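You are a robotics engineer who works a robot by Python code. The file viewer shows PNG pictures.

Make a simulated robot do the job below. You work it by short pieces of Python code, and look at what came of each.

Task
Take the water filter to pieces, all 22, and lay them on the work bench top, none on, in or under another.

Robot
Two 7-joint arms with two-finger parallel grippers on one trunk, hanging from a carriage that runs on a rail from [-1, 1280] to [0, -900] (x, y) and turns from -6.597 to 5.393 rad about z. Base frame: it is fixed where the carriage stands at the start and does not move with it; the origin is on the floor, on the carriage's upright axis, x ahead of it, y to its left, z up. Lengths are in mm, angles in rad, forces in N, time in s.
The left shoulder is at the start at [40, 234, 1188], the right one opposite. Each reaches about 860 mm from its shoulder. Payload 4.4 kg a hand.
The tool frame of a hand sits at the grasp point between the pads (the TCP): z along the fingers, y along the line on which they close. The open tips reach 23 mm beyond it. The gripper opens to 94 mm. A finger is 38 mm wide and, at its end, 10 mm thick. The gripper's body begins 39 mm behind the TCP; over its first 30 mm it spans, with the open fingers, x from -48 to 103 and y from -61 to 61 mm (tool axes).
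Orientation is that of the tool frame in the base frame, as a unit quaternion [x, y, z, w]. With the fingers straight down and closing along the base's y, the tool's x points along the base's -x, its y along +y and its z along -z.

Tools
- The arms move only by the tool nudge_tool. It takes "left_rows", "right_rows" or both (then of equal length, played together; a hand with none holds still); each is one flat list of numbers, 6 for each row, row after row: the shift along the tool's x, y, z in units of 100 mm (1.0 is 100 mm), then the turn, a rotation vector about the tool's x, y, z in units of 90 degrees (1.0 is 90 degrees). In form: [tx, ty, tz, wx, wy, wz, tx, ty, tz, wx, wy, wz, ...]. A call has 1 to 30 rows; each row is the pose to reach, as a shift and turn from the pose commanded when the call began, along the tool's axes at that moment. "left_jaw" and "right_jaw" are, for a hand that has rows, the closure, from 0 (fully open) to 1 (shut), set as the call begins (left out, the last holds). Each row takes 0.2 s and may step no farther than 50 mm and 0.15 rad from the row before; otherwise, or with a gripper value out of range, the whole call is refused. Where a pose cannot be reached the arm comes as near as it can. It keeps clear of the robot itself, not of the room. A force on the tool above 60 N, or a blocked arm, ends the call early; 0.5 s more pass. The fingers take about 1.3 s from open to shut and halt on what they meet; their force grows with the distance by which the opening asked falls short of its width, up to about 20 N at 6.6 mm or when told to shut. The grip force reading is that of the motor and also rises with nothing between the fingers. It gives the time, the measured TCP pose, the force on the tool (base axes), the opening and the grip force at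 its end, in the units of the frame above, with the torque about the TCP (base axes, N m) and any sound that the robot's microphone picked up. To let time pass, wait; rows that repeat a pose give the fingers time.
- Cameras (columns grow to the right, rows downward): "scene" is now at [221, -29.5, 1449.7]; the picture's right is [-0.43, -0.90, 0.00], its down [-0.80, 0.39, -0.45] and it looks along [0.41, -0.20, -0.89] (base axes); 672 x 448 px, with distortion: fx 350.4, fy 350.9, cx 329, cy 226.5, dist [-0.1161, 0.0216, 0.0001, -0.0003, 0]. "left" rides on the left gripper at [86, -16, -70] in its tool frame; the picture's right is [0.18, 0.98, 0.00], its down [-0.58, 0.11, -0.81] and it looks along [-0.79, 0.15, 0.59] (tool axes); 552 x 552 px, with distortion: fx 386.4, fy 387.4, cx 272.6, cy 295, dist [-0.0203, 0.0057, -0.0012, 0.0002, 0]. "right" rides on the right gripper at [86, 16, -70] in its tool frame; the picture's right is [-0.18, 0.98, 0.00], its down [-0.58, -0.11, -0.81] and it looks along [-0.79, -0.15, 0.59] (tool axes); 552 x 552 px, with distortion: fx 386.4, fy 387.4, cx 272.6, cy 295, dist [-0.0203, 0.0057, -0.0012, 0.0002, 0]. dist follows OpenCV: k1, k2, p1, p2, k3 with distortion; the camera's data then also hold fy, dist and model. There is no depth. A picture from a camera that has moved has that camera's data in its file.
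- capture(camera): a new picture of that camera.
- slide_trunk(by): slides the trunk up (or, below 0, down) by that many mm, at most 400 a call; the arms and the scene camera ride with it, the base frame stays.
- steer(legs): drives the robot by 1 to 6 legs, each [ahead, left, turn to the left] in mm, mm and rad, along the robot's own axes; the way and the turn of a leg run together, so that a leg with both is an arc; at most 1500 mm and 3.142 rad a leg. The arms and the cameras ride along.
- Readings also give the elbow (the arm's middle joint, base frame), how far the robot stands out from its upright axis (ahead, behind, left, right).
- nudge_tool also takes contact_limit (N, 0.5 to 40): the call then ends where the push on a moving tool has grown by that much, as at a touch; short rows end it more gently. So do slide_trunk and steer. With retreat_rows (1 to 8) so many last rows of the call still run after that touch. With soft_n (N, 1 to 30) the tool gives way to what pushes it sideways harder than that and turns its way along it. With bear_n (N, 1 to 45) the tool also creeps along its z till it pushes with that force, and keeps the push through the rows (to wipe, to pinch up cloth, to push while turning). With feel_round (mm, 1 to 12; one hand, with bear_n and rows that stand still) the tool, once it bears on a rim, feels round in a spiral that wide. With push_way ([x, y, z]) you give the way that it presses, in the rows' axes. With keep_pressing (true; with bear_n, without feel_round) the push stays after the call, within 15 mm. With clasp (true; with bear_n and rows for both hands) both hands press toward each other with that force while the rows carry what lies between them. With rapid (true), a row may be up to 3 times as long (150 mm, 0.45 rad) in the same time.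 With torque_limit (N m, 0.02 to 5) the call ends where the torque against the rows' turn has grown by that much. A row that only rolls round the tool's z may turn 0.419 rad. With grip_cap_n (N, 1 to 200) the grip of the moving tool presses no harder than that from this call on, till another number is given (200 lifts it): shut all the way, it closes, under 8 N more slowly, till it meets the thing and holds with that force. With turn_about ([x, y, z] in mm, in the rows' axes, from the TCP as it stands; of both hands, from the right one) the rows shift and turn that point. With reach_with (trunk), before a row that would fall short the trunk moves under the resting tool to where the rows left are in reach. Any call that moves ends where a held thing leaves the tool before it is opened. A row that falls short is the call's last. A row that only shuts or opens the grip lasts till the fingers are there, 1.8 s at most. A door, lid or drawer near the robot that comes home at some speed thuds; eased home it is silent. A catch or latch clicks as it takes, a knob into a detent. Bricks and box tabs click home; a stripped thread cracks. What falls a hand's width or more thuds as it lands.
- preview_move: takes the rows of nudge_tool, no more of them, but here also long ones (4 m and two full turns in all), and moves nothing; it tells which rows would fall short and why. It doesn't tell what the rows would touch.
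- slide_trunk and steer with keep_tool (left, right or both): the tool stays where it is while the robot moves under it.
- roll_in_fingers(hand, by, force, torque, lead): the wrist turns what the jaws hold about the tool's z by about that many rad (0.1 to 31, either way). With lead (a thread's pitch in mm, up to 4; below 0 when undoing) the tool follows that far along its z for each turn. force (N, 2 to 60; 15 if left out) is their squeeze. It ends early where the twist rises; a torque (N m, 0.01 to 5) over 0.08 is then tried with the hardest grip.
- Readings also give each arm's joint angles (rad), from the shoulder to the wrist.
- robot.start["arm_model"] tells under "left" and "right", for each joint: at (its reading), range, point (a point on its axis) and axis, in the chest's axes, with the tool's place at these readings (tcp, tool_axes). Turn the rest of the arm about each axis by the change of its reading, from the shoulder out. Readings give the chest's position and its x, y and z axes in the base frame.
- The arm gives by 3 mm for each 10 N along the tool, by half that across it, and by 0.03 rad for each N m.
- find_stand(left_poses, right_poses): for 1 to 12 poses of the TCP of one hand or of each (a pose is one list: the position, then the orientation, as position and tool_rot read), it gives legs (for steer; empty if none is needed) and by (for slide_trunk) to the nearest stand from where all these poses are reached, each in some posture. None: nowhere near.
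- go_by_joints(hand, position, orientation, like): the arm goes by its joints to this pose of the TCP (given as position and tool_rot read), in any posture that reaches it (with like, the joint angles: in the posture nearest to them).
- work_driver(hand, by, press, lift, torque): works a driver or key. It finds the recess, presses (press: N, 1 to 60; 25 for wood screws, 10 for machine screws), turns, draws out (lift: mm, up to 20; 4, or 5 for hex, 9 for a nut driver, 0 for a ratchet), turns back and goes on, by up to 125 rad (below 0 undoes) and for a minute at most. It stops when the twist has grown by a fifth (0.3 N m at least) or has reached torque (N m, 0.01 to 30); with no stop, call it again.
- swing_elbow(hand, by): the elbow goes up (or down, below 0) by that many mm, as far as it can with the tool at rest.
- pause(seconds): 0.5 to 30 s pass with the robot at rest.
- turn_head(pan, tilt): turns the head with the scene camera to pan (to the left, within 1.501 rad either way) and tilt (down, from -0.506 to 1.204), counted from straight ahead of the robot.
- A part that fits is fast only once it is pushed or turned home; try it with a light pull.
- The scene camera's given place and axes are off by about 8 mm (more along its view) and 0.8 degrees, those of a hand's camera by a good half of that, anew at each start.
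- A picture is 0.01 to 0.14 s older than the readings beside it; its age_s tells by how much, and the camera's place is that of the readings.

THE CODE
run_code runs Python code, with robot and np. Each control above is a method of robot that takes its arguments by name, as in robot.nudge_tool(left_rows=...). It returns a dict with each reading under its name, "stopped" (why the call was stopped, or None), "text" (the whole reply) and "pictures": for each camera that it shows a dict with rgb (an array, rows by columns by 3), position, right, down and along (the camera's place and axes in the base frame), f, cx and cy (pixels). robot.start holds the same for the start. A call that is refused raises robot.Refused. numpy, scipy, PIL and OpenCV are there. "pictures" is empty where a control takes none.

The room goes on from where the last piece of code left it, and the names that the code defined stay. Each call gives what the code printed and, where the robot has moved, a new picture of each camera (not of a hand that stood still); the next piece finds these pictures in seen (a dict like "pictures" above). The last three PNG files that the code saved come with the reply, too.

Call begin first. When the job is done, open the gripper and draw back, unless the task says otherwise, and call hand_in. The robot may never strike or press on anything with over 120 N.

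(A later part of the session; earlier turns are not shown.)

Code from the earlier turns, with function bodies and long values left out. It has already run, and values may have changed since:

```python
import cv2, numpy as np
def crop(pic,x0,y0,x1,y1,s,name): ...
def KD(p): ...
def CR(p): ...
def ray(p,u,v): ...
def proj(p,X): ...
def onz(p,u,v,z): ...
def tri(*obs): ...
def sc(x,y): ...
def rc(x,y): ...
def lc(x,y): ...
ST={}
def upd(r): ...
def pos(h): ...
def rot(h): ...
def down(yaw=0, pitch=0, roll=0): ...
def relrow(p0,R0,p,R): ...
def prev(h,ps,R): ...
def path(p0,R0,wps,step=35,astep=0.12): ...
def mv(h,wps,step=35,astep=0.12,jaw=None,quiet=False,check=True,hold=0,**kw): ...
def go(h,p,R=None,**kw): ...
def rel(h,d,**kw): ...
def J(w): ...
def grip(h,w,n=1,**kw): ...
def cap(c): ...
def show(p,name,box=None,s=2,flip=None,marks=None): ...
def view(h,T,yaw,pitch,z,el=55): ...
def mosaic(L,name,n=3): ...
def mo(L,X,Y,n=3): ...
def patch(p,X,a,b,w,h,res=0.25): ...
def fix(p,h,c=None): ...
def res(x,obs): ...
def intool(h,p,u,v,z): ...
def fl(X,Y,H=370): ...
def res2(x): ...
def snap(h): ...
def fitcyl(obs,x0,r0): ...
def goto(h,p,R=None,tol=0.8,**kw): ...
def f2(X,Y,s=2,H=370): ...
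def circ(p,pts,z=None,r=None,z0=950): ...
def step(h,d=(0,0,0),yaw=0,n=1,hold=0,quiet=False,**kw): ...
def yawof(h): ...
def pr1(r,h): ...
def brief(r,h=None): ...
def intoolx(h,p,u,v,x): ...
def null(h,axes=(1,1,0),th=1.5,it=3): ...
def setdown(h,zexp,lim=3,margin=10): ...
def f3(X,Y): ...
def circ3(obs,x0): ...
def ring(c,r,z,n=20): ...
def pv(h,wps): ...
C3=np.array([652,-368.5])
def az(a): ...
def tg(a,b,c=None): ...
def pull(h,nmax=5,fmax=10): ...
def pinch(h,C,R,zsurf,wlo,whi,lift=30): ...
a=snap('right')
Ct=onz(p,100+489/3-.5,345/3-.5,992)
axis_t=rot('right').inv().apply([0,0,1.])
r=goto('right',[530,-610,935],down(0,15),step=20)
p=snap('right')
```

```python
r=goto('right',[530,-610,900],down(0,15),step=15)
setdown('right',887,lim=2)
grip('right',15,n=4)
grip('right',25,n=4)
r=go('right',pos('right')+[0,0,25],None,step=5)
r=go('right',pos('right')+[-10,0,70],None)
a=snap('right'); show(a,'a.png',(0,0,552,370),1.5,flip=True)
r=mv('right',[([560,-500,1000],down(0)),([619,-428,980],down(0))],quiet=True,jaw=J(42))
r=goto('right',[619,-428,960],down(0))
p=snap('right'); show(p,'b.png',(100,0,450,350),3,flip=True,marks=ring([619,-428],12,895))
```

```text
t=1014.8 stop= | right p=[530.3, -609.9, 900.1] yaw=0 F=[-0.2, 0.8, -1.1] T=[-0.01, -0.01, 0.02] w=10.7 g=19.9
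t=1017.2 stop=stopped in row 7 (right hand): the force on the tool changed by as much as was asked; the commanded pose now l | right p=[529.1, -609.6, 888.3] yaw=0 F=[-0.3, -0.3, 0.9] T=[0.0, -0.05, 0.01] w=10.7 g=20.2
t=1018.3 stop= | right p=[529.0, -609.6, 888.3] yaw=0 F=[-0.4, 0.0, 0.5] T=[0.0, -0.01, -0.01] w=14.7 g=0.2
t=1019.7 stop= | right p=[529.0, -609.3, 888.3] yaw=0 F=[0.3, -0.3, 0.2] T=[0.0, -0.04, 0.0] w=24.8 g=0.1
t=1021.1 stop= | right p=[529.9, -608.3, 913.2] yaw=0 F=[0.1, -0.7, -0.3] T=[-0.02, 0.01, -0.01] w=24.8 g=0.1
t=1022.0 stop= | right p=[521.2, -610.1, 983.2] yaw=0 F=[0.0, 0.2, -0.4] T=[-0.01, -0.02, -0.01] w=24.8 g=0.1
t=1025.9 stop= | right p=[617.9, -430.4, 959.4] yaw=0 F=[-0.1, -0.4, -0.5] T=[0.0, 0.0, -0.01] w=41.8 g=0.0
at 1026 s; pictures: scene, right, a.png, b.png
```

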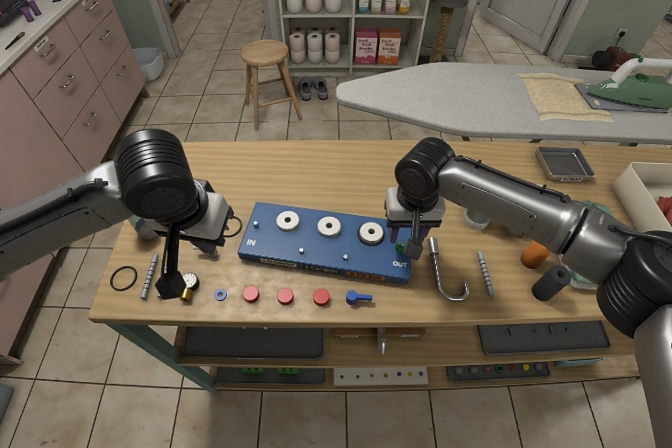

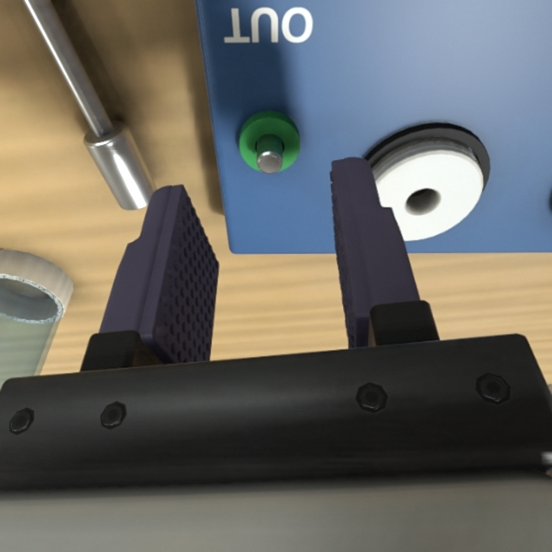

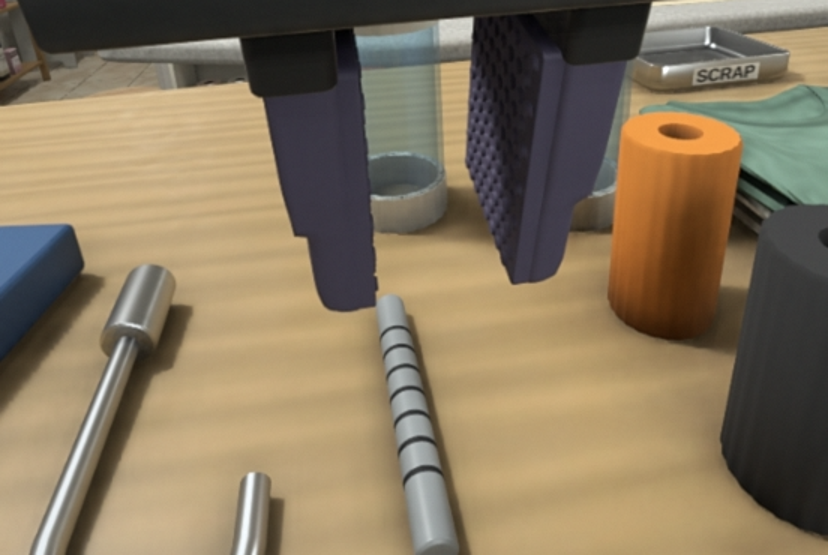

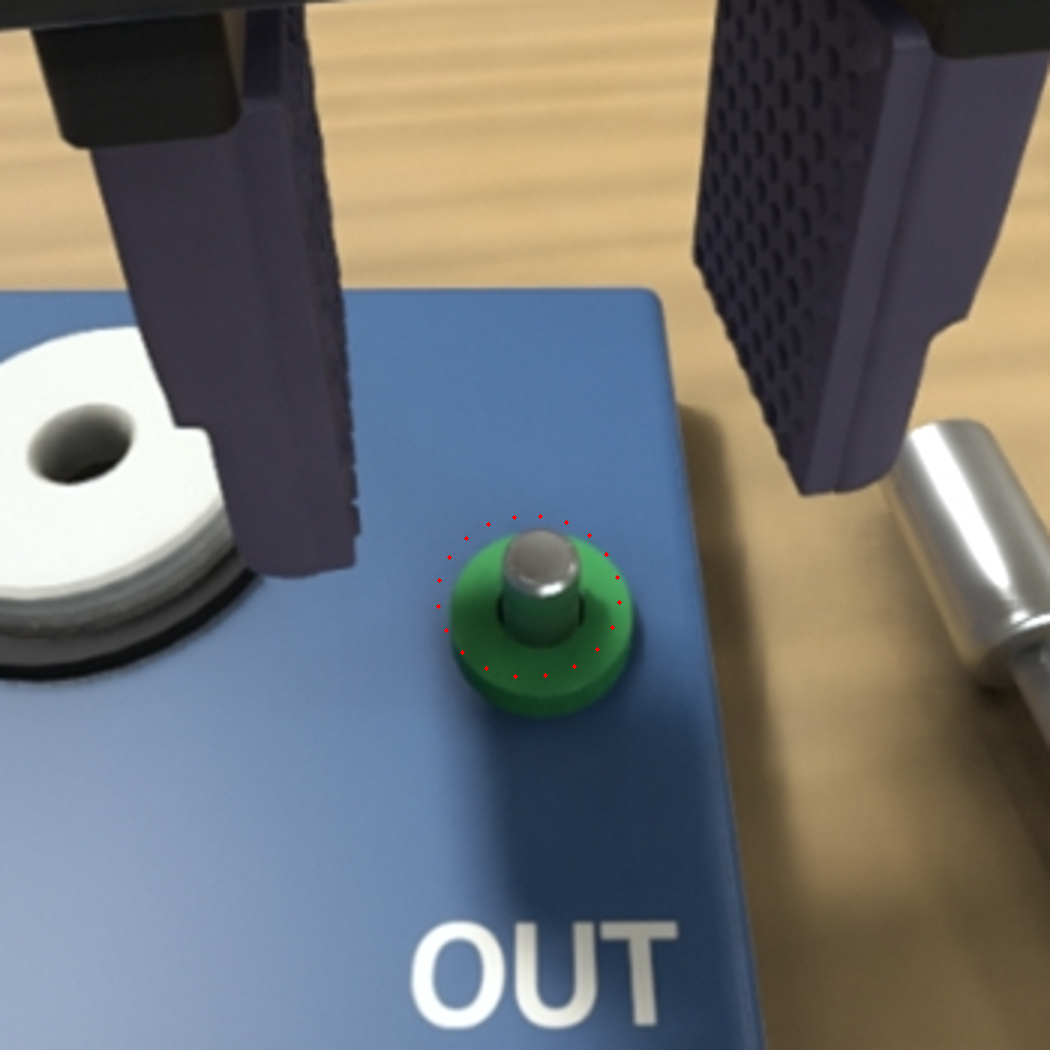

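```python
x,e=circ(p,[f3(*a) for a in[(450,614),(633,614),(543,697),(475,672),(610,670),(478,553),(605,553)]],z=895); print(x,e)
def pinch(h,C,R,zsurf,wlo,whi,lift=30):
    goto(h,[*C,zsurf+33],R)
    r=go(h,[*C,zsurf+18],R,contact_limit=2,step=2)
    assert r['stopped'] and pos(h)[2]<zsurf+25.5
    grip(h,0,n=2)
    assert wlo<ST[h+'_width']<whi
    brief(null(h,th=1.3),h)
    r=upd(robot.slide_trunk(by=lift,contact_limit=4)); brief(r,h)
    return r
go('right',[*x[:2],960],down(80),quiet=True)
r=pinch('right',x[:2],down(80),890,20,27)
assert not r['stopped']
p=snap('right'); show(p,'a.png',(100,0,450,350),2,flip=True)
r=mv('right',[([600,-428,960],None),([513,-425,955],down(0))],quiet=True,step=20)
r=upd(robot.slide_trunk(by=-30))
r=goto('right',[513,-425,915],down(0))
p=snap('right'); show(p,'b.png',(0,0,552,370),2,flip=True,marks=ring([513,-425],12,860))
```

```text
[ 616.3 -429.1   12. ] [-0.1 -0.1  0.   0.1  0.   0.   0.1]
t=1029.4 stop= | right p=[616.0, -428.8, 922.8] yaw=80 F=[-0.8, 0.2, -1.0] T=[-0.05, 0.03, -0.01] w=41.8 g=0.0
t=1031.4 stop=stopped in row 8 (right hand): the force on the tool changed by as much as was asked; the commanded pose now l | right p=[616.3, -430.2, 913.9] yaw=80 F=[-0.4, -0.3, 0.4] T=[-0.02, 0.0, -0.04] w=41.8 g=0.0
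t=1032.5 stop= | right p=[618.5, -430.2, 914.3] yaw=80 F=[3.1, -1.3, 0.2] T=[0.02, -0.05, 0.02] w=23.1 g=20.4
t=1035.1 stop= | right p=[618.8, -429.7, 914.3] yaw=80 F=[0.9, -1.9, 0.2] T=[-0.07, -0.01, 0.0] w=23.1 g=19.8
t=1037.8 stop= | right p=[617.9, -429.3, 942.7] yaw=80 F=[0.0, 0.8, 0.5] T=[0.0, -0.01, 0.01] w=23.1 g=20.2
t=1042.7 stop= | right p=[512.9, -425.6, 914.6] yaw=-0 F=[-0.4, 0.1, 0.8] T=[0.03, 0.0, -0.03] w=23.1 g=19.7
at 1043 s; pictures: scene, right, a.png, b.png
```

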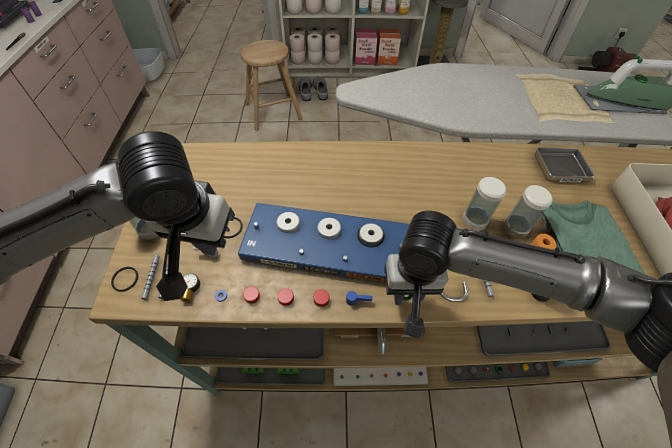

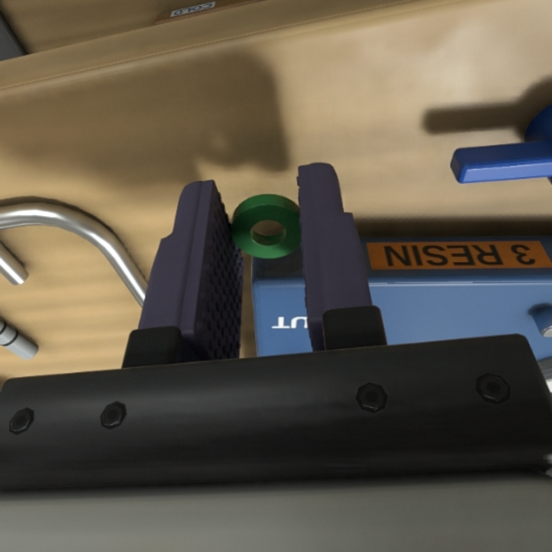

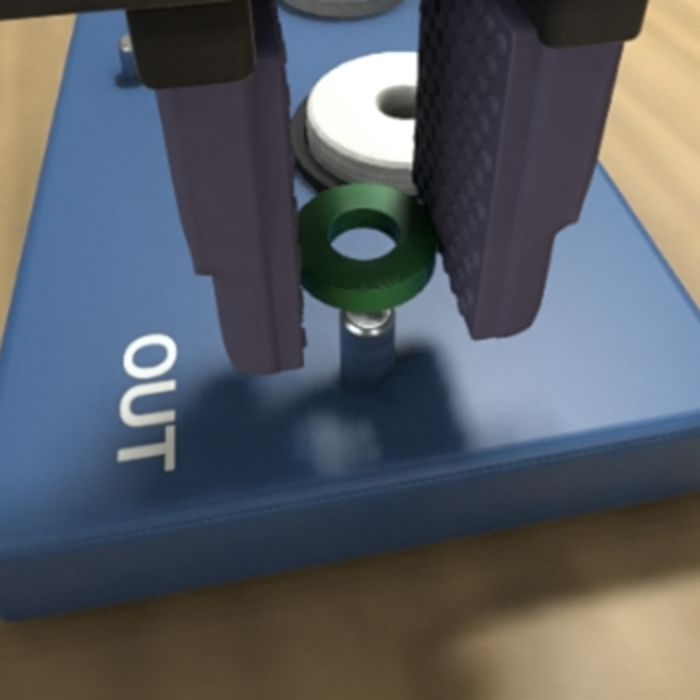

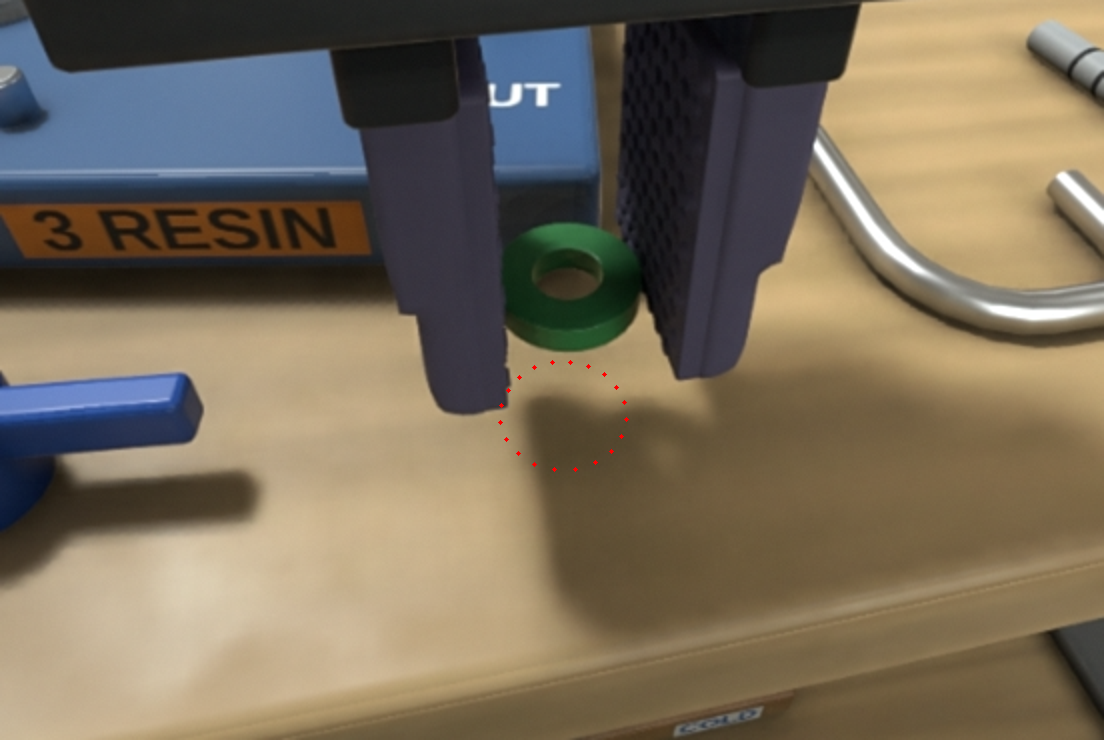

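```python
r=goto('right',[515,-425,897],down(0))
setdown('right',884,lim=2)
grip('right',36,n=3)
r=go('right',pos('right')+[0,0,65],None,step=15)
p=snap('right'); show(p,'a.png',(0,0,552,370),1.5,flip=True)
r=mv('right',[([600,-390,980],down(40)),([651,-368.5,970],down(80))],quiet=True,step=25,jaw=J(76))
r=goto('right',[651,-368.5,962],down(80))
p=snap('right'); show(p,'b.png',(100,0,450,350),3,flip=True,marks=ring([651,-368.5],29,893.5))
print(prev('right',[[708,-522,950],[708,-522,878]],down(0)))
```

```text
t=1044.1 stop= | right p=[514.9, -425.6, 897.9] yaw=0 F=[0.6, 0.0, -0.1] T=[0.01, 0.01, 0.01] w=23.1 g=20.4
t=1046.7 stop=stopped in row 8 (right hand): the force on the tool changed by as much as was asked; the commanded pose now l | right p=[514.6, -425.6, 883.4] yaw=-0 F=[-0.8, -0.9, 0.3] T=[-0.01, 0.01, 0.01] w=23.1 g=19.7
t=1047.8 stop= | right p=[514.6, -425.6, 883.5] yaw=-0 F=[-0.2, 0.5, 0.5] T=[-0.04, 0.0, 0.01] w=36.2 g=0.1
t=1049.2 stop= | right p=[514.1, -425.6, 947.6] yaw=-0 F=[0.9, -1.1, -0.3] T=[0.01, -0.01, -0.01] w=36.2 g=0.0
t=1053.8 stop= | right p=[650.8, -370.2, 963.8] yaw=80 F=[0.9, 0.0, 0.3] T=[-0.03, 0.02, 0.01] w=76.0 g=0.1
every row is in reach
at 1054 s; pictures: scene, right, a.png, b.png
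```

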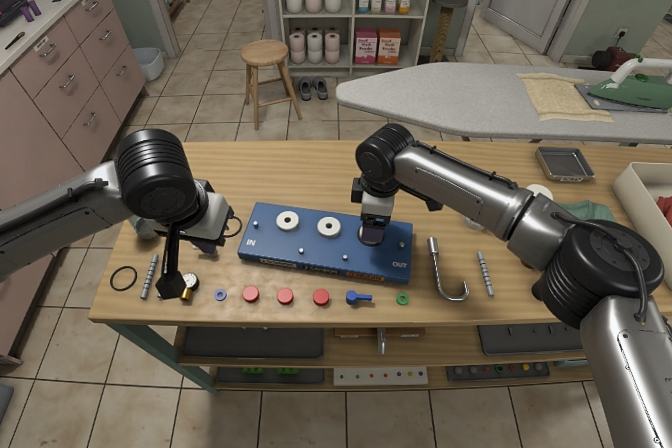

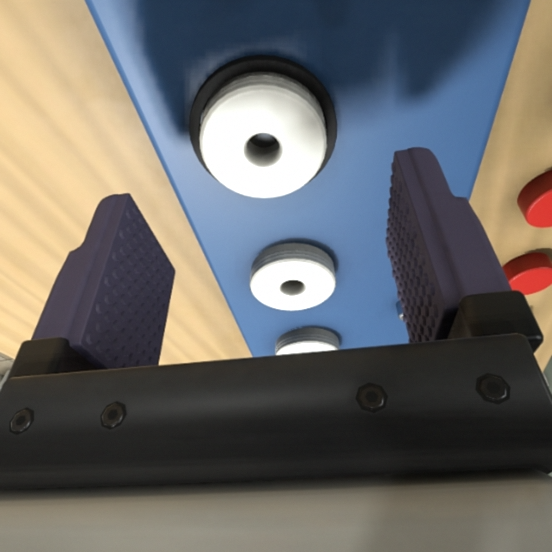

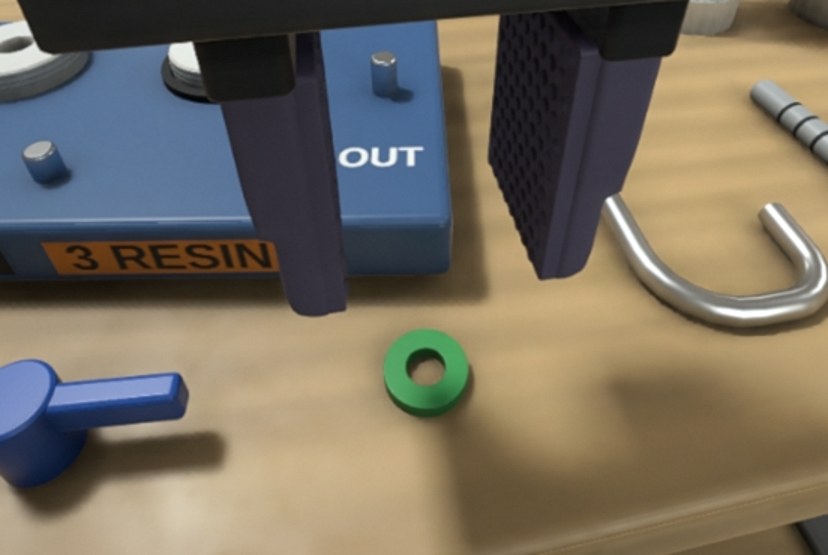

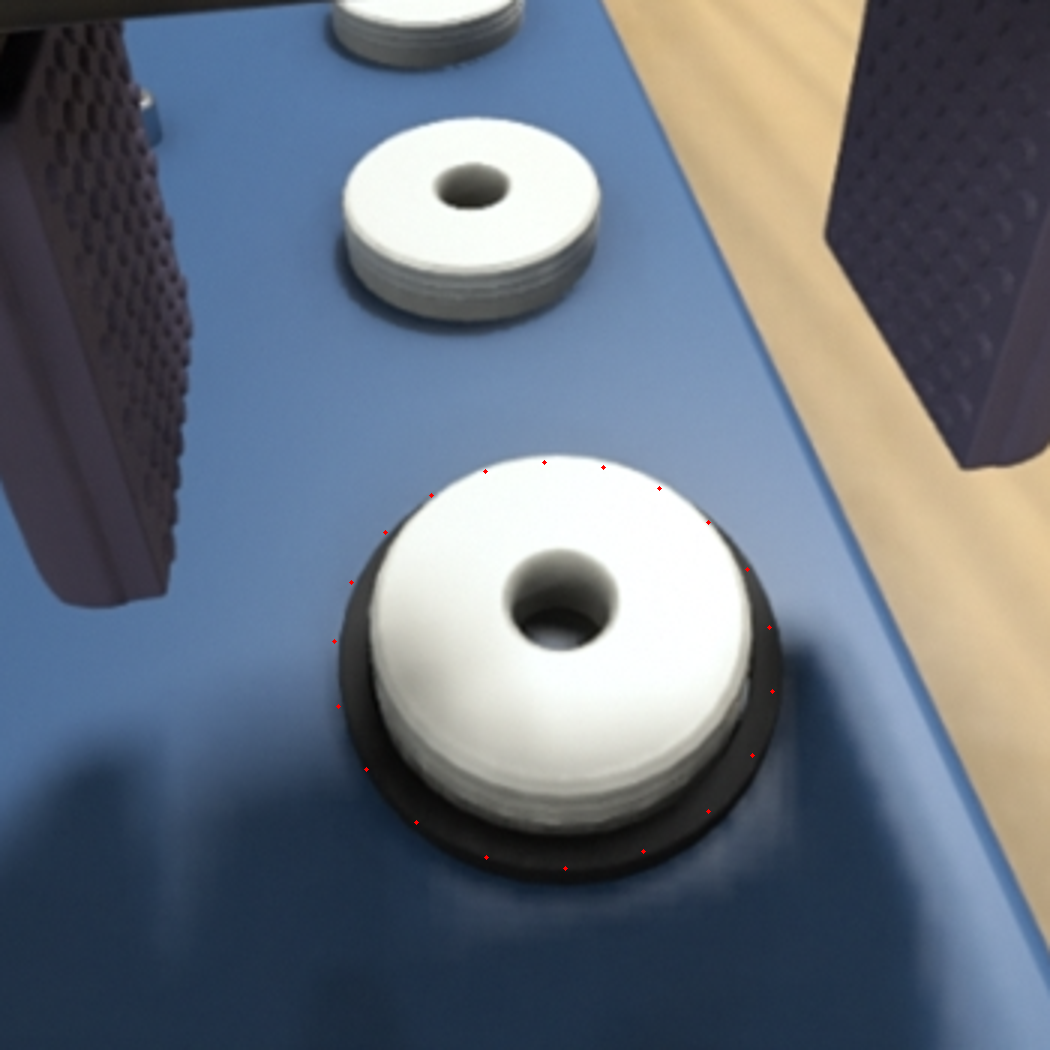

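```python
r=pinch('right',[651.8,-369],down(80),890,54,61)
assert not r['stopped']
r=mv('right',[([655,-400,990],down(60)),([670,-450,1000],down(0)),([708,-520,1000],down(0))],quiet=True,step=20)
r=upd(robot.slide_trunk(by=-50))
r=goto('right',[708,-520,940],down(0))
p=snap('right'); show(p,'b.png',(0,0,552,370),2,flip=True,marks=ring([708,-520],29,860)+[[708+a,-520+b,860] for a in(-19,19) for b in(-46,46)])
```

```text
t=1055.8 stop= | right p=[651.7, -368.1, 925.0] yaw=80 F=[-0.3, -0.7, -0.1] T=[0.0, 0.02, -0.01] w=76.0 g=0.0
t=1057.7 stop=stopped in row 7 (right hand): the force on the tool changed by as much as was asked; the commanded pose now l | right p=[652.4, -368.9, 913.9] yaw=80 F=[1.1, -1.0, 0.2] T=[0.01, 0.02, -0.01] w=75.9 g=0.1
t=1059.1 stop= | right p=[652.3, -368.8, 914.0] yaw=80 F=[-0.2, 0.3, 0.0] T=[0.0, -0.01, 0.02] w=57.2 g=19.8
t=1059.7 stop= | right p=[652.3, -368.8, 914.0] yaw=80 F=[0.4, 1.0, 0.4] T=[0.03, -0.02, 0.01] w=57.2 g=19.9
t=1062.2 stop= | right p=[652.3, -370.1, 942.6] yaw=80 F=[0.1, 0.9, -0.9] T=[0.01, 0.0, -0.01] w=57.2 g=19.8
t=1068.9 stop= | right p=[707.7, -520.7, 940.4] yaw=0 F=[-0.7, 0.0, -0.2] T=[0.01, 0.0, 0.01] w=57.2 g=19.7
at 1069 s; pictures: scene, right, left, b.png
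```

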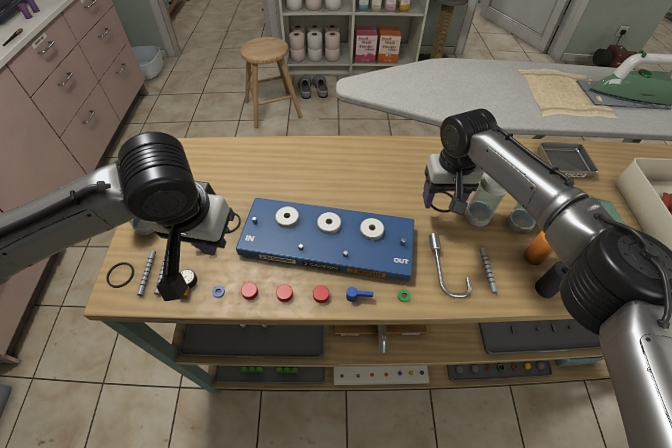

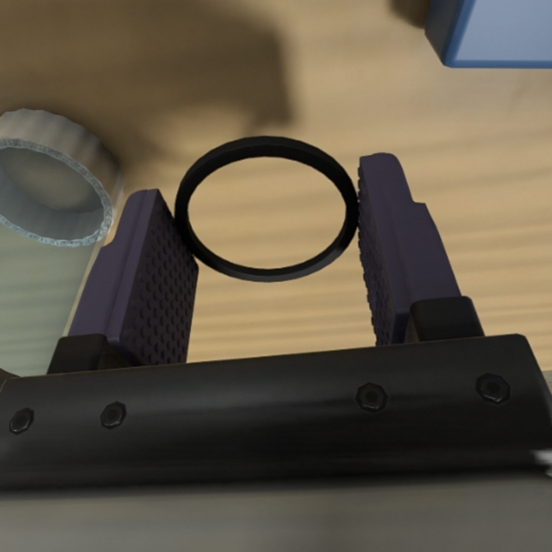

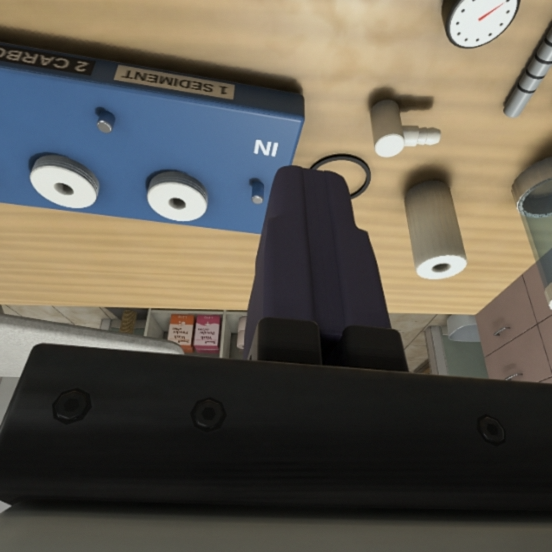

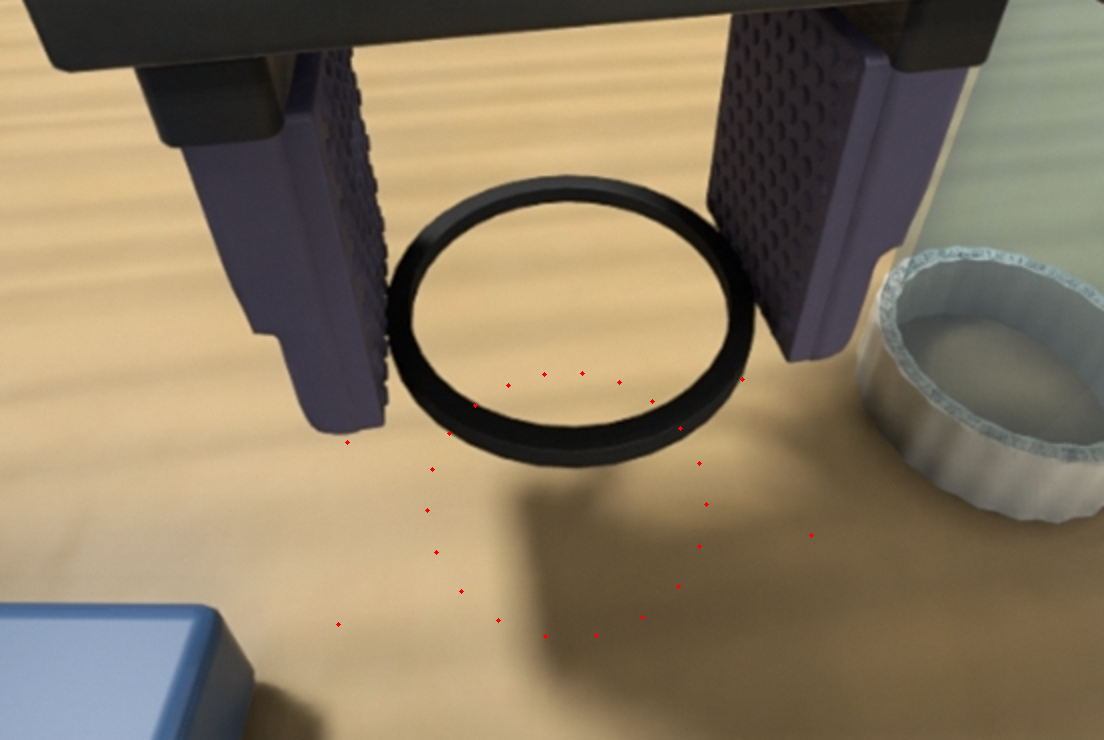

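```python
r=goto('right',[712,-516,897],down(0),step=12)
setdown('right',884,lim=2)
grip('right',69,n=3)
r=go('right',pos('right')+[0,0,70],None,step=15)
p=snap('right'); show(p,'a.png',(0,0,552,370),1.5,flip=True)
r=mv('right',[([708,-516,1040],None),([540,-540,1110],down(0))],quiet=True,step=25)
grip('right',94); grip('left',94)
r=mv('left',[([520,0,1110],down(0))],quiet=True)
p=snap('right'); show(p,'b.png',(0,0,552,370),2,flip=True)
p=snap('left'); show(p,'c.png',(0,0,552,370),2,flip=True)
```

```text
t=1071.3 stop= | right p=[709.5, -517.1, 897.3] yaw=-0 F=[-0.1, -0.4, -0.4] T=[-0.03, 0.04, 0.01] w=57.2 g=19.5
t=1073.8 stop=stopped in row 7 (right hand): the force on the tool changed by as much as was asked; the commanded pose now l | right p=[710.1, -517.2, 883.6] yaw=-0 F=[-0.5, 0.4, 0.3] T=[0.02, 0.0, 0.02] w=57.2 g=20.3
t=1074.9 stop= | right p=[709.7, -519.5, 882.9] yaw=-0 F=[0.0, 0.2, -0.2] T=[-0.02, -0.02, 0.01] w=69.4 g=0.1
t=1076.4 stop= | right p=[709.7, -518.0, 955.1] yaw=-0 F=[-0.7, 0.0, 0.3] T=[0.03, 0.01, 0.02] w=69.4 g=0.0
t=1080.1 stop= | right p=[541.5, -539.7, 1109.9] yaw=0 F=[0.2, 0.1, -0.4] T=[-0.02, 0.0, 0.0] w=93.9 g=0.1
t=1082.1 stop= | left p=[520.9, -100.5, 1062.7] yaw=-10 F=[0.4, -0.1, -0.3] T=[-0.04, 0.02, -0.01] w=93.5 g=0.0
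at 1083 s; pictures: scene, right, left, a.png, b.png, c.png
```

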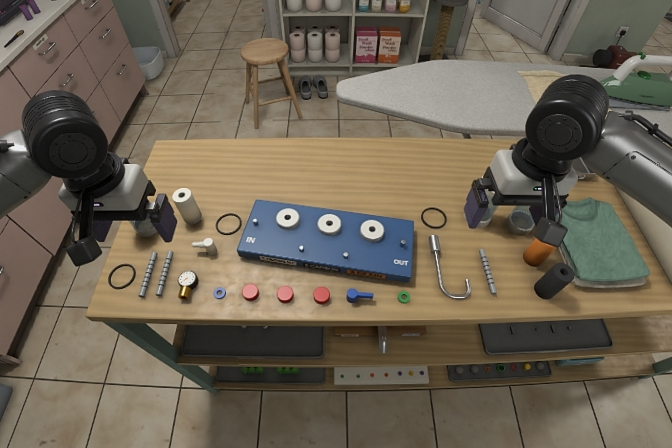

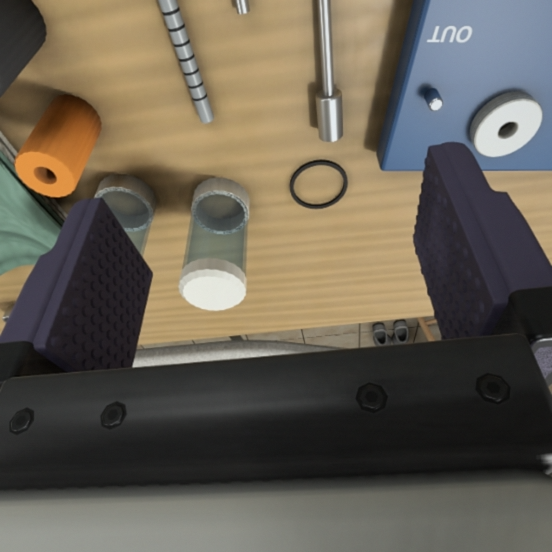

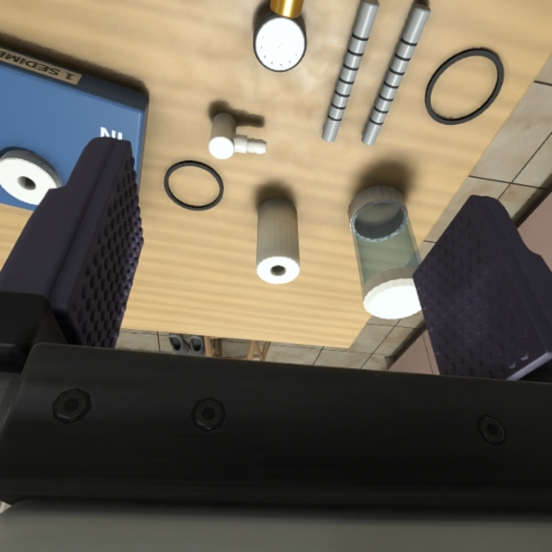

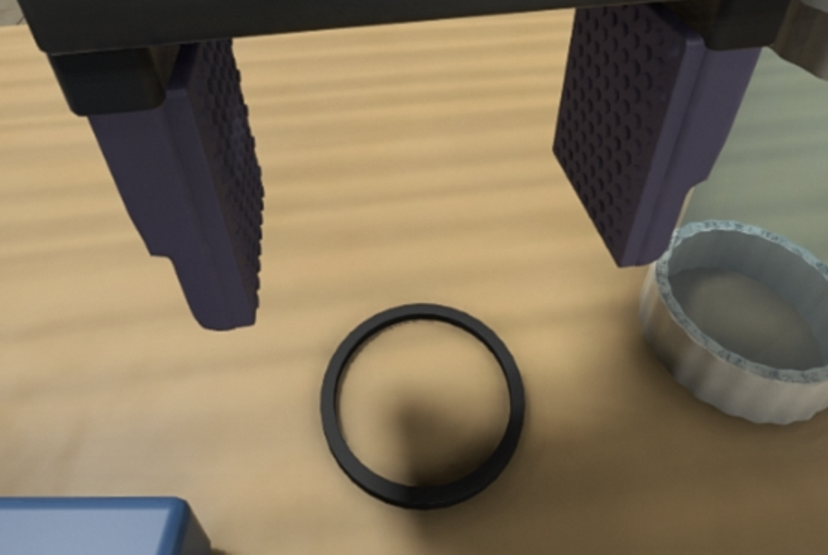

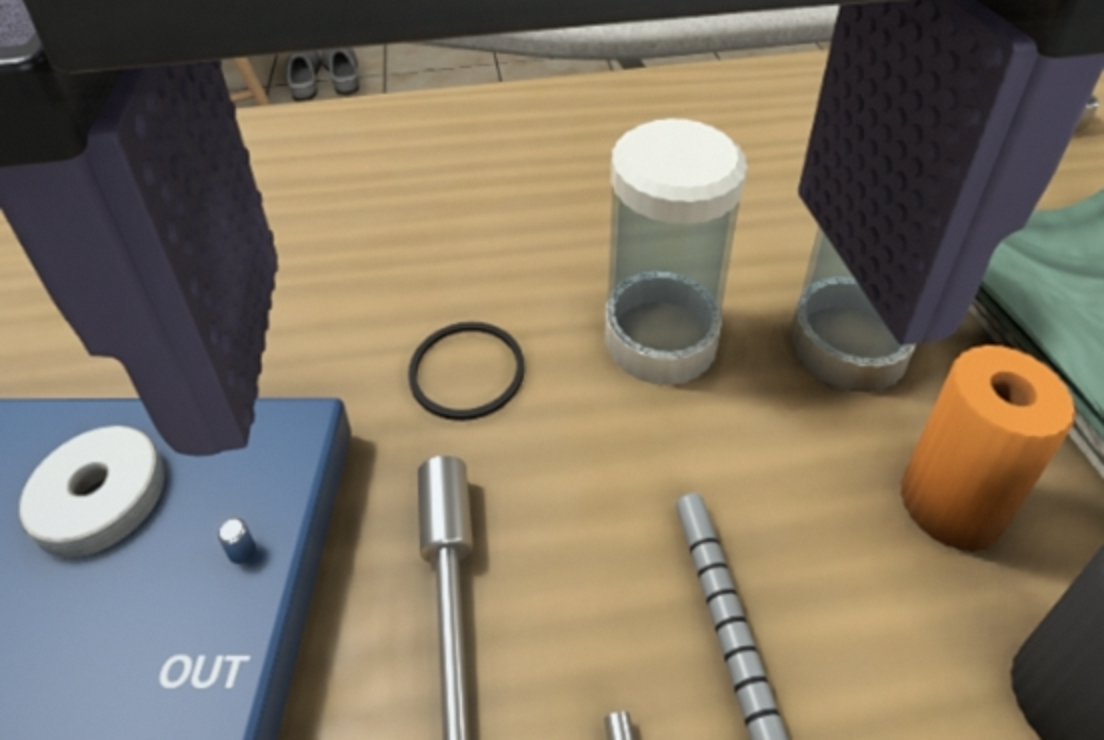

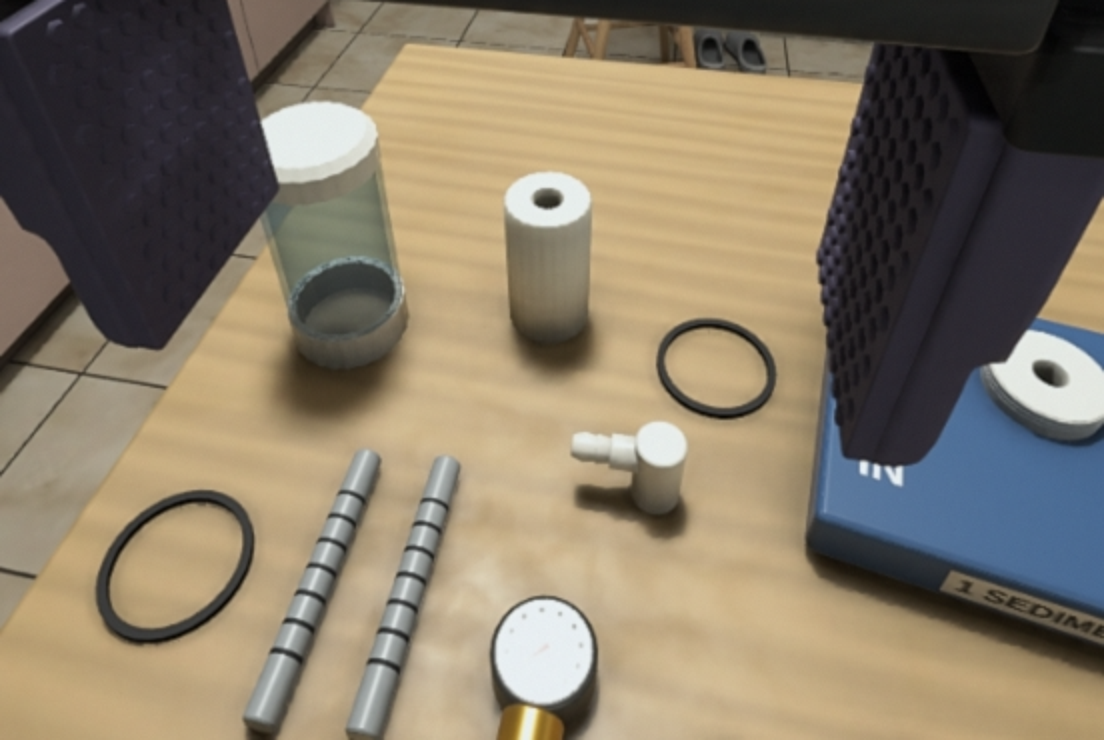

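```python
r=mv('right',[([600,-420,1080],down(90))],quiet=True)
r=mv('right',[([715,-330,1030],down(165))],quiet=True)
p=snap('right'); show(p,'a.png',(0,0,552,370),2,flip=True)
r=mv('right',[([600,-420,1110],down(80))],quiet=True)
r=mv('right',[([400,-560,1180],down(0))],quiet=True)
r=mv('left',[([400,0,1180],down(0))],quiet=True)
a=cap('scene'); r=upd(robot.pause(seconds=10)); brief(r); b=cap('scene')
d=np.abs(cv2.GaussianBlur(a['rgb'],(5,5),0).astype(float)-cv2.GaussianBlur(b['rgb'],(5,5),0)).max(2)
print('largest change in bench area',d[140:325,90:660].max())
show(b,'b.png',(80,130,672,335),2.6)
```

```text
t=1106.7 stop= | left p=[401.9, 0.0, 1180.6] yaw=0 F=[-0.7, 0.5, 0.1] T=[-0.02, -0.04, 0.01] w=93.5 g=0.1 | right p=[400.7, -560.8, 1179.3] yaw=0 F=[0.2, -0.1, 0.1] T=[-0.01, 0.02, 0.03] w=93.9 g=0.0
largest change in bench area 31.0
at 1107 s; pictures: scene, right, left, a.png, b.png
```

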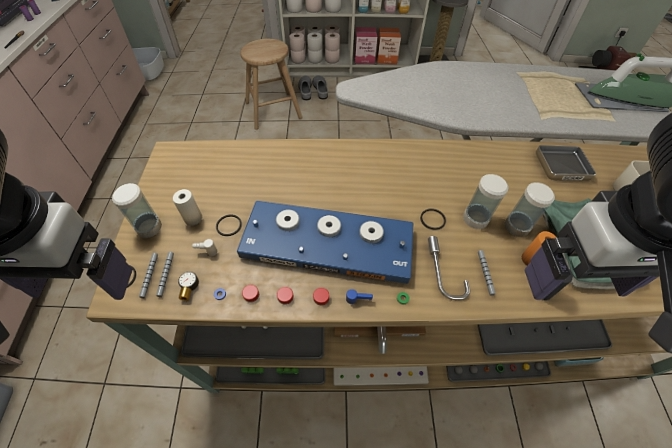

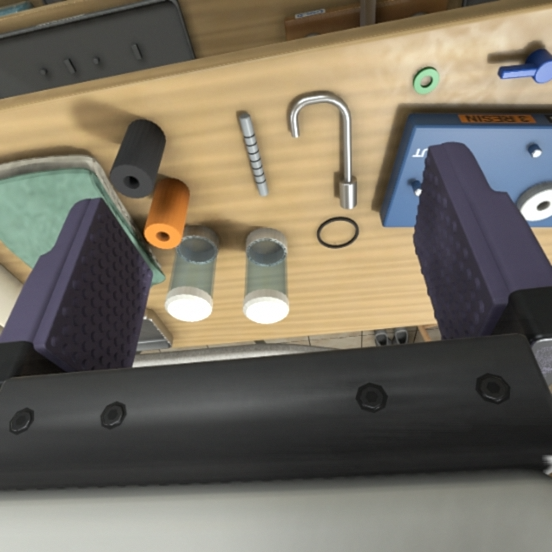

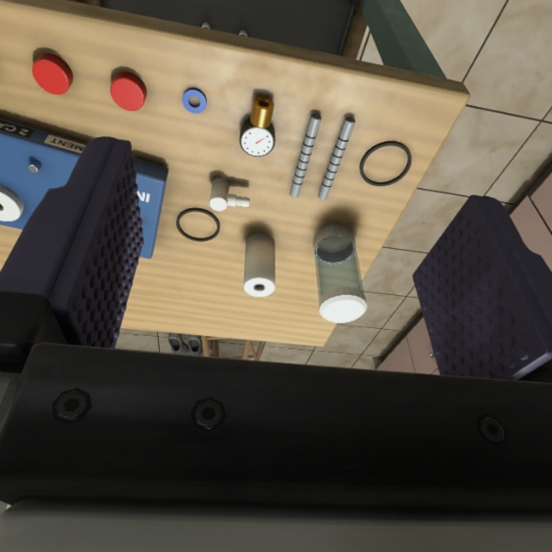

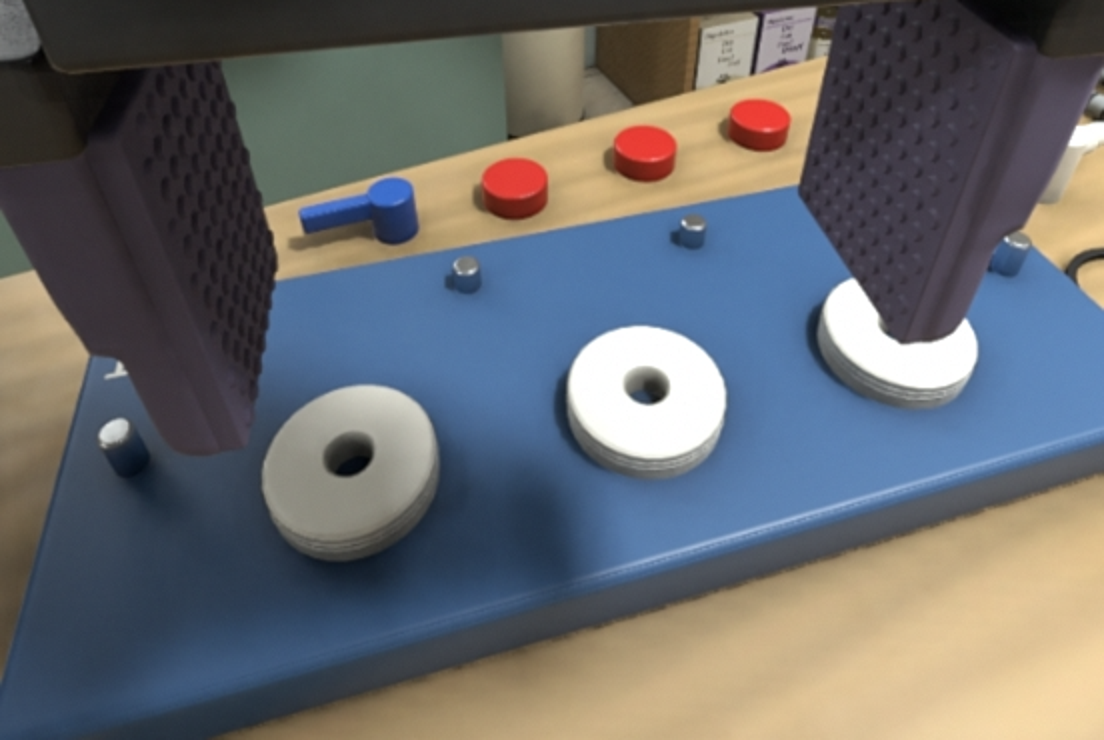

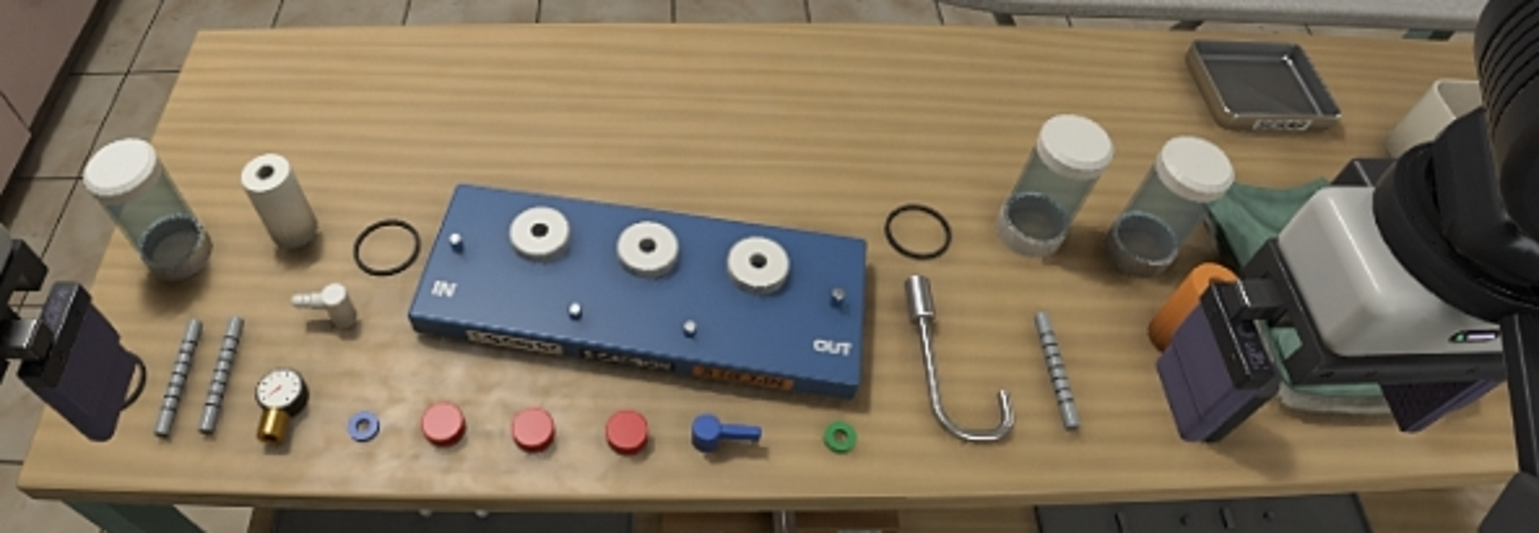

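```python
sub=d[140:325,90:660]; ys,xs=np.where(sub>15); print(len(ys), sorted(set(zip((xs+90)//20*20,(ys+140)//20*20)))[:30])
A=[cap(c) for c in('scene','left','right')]; r=upd(robot.pause(seconds=10)); B=[cap(c) for c in('scene','left','right')]
for a_,b_ in zip(A,B):
    dd=np.abs(cv2.GaussianBlur(a_['rgb'],(5,5),0).astype(float)-cv2.GaussianBlur(b_['rgb'],(5,5),0)).max(2); print(dd.max(),(dd>15).sum())
```

```text
196 [(np.int64(80), np.int64(220)), (np.int64(80), np.int64(240)), (np.int64(80), np.int64(260)), (np.int64(80), np.int64(280)), (np.int64(100), np.int64(240)), (np.int64(100), np.int64(280)), (np.int64(100), np.int64(300)), (np.int64(120), np.int64(240)), (np.int64(120), np.int64(260)), (np.int64(140), np.int64(200)), (np.int64(560), np.int64(240)), (np.int64(560), np.int64(260))]
31.0 59
32.0 127025
28.0 127
at 1117 s; pictures: scene
```

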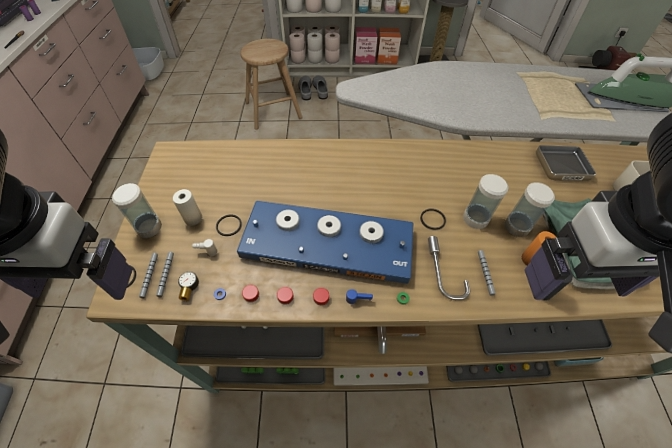

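```python
a_,b_=[cv2.GaussianBlur(x['rgb'],(5,5),0).astype(float) for x in(A[1],B[1])]
g=a_.mean((0,1))/b_.mean((0,1)); dd=np.abs(a_-b_*g).max(2); print('gain',g*100,'max',dd.max(),(dd>15).sum())
mosaic([A[1],B[1],A[2],B[2]],'a.png',2)
```

```text
gain [115.3 115.5 115.9] max 26.10601180714079 9
at 1117 s; pictures: a.png
```

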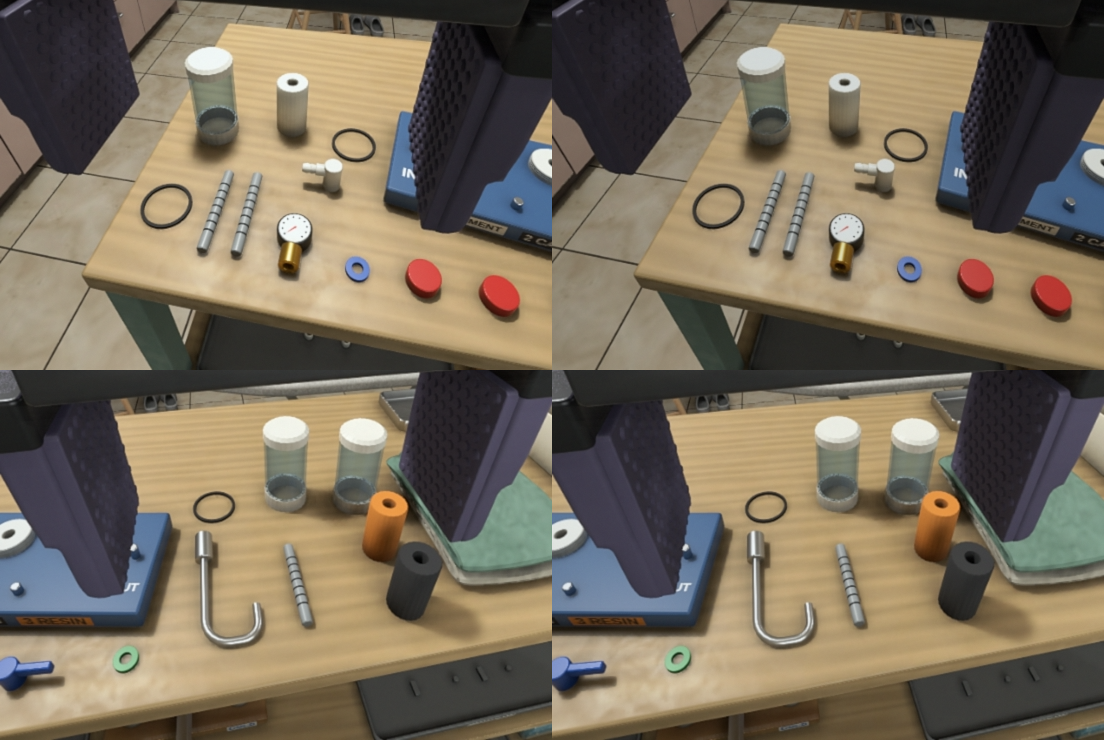

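Request:
hand_in()

```text
Handed in.
```

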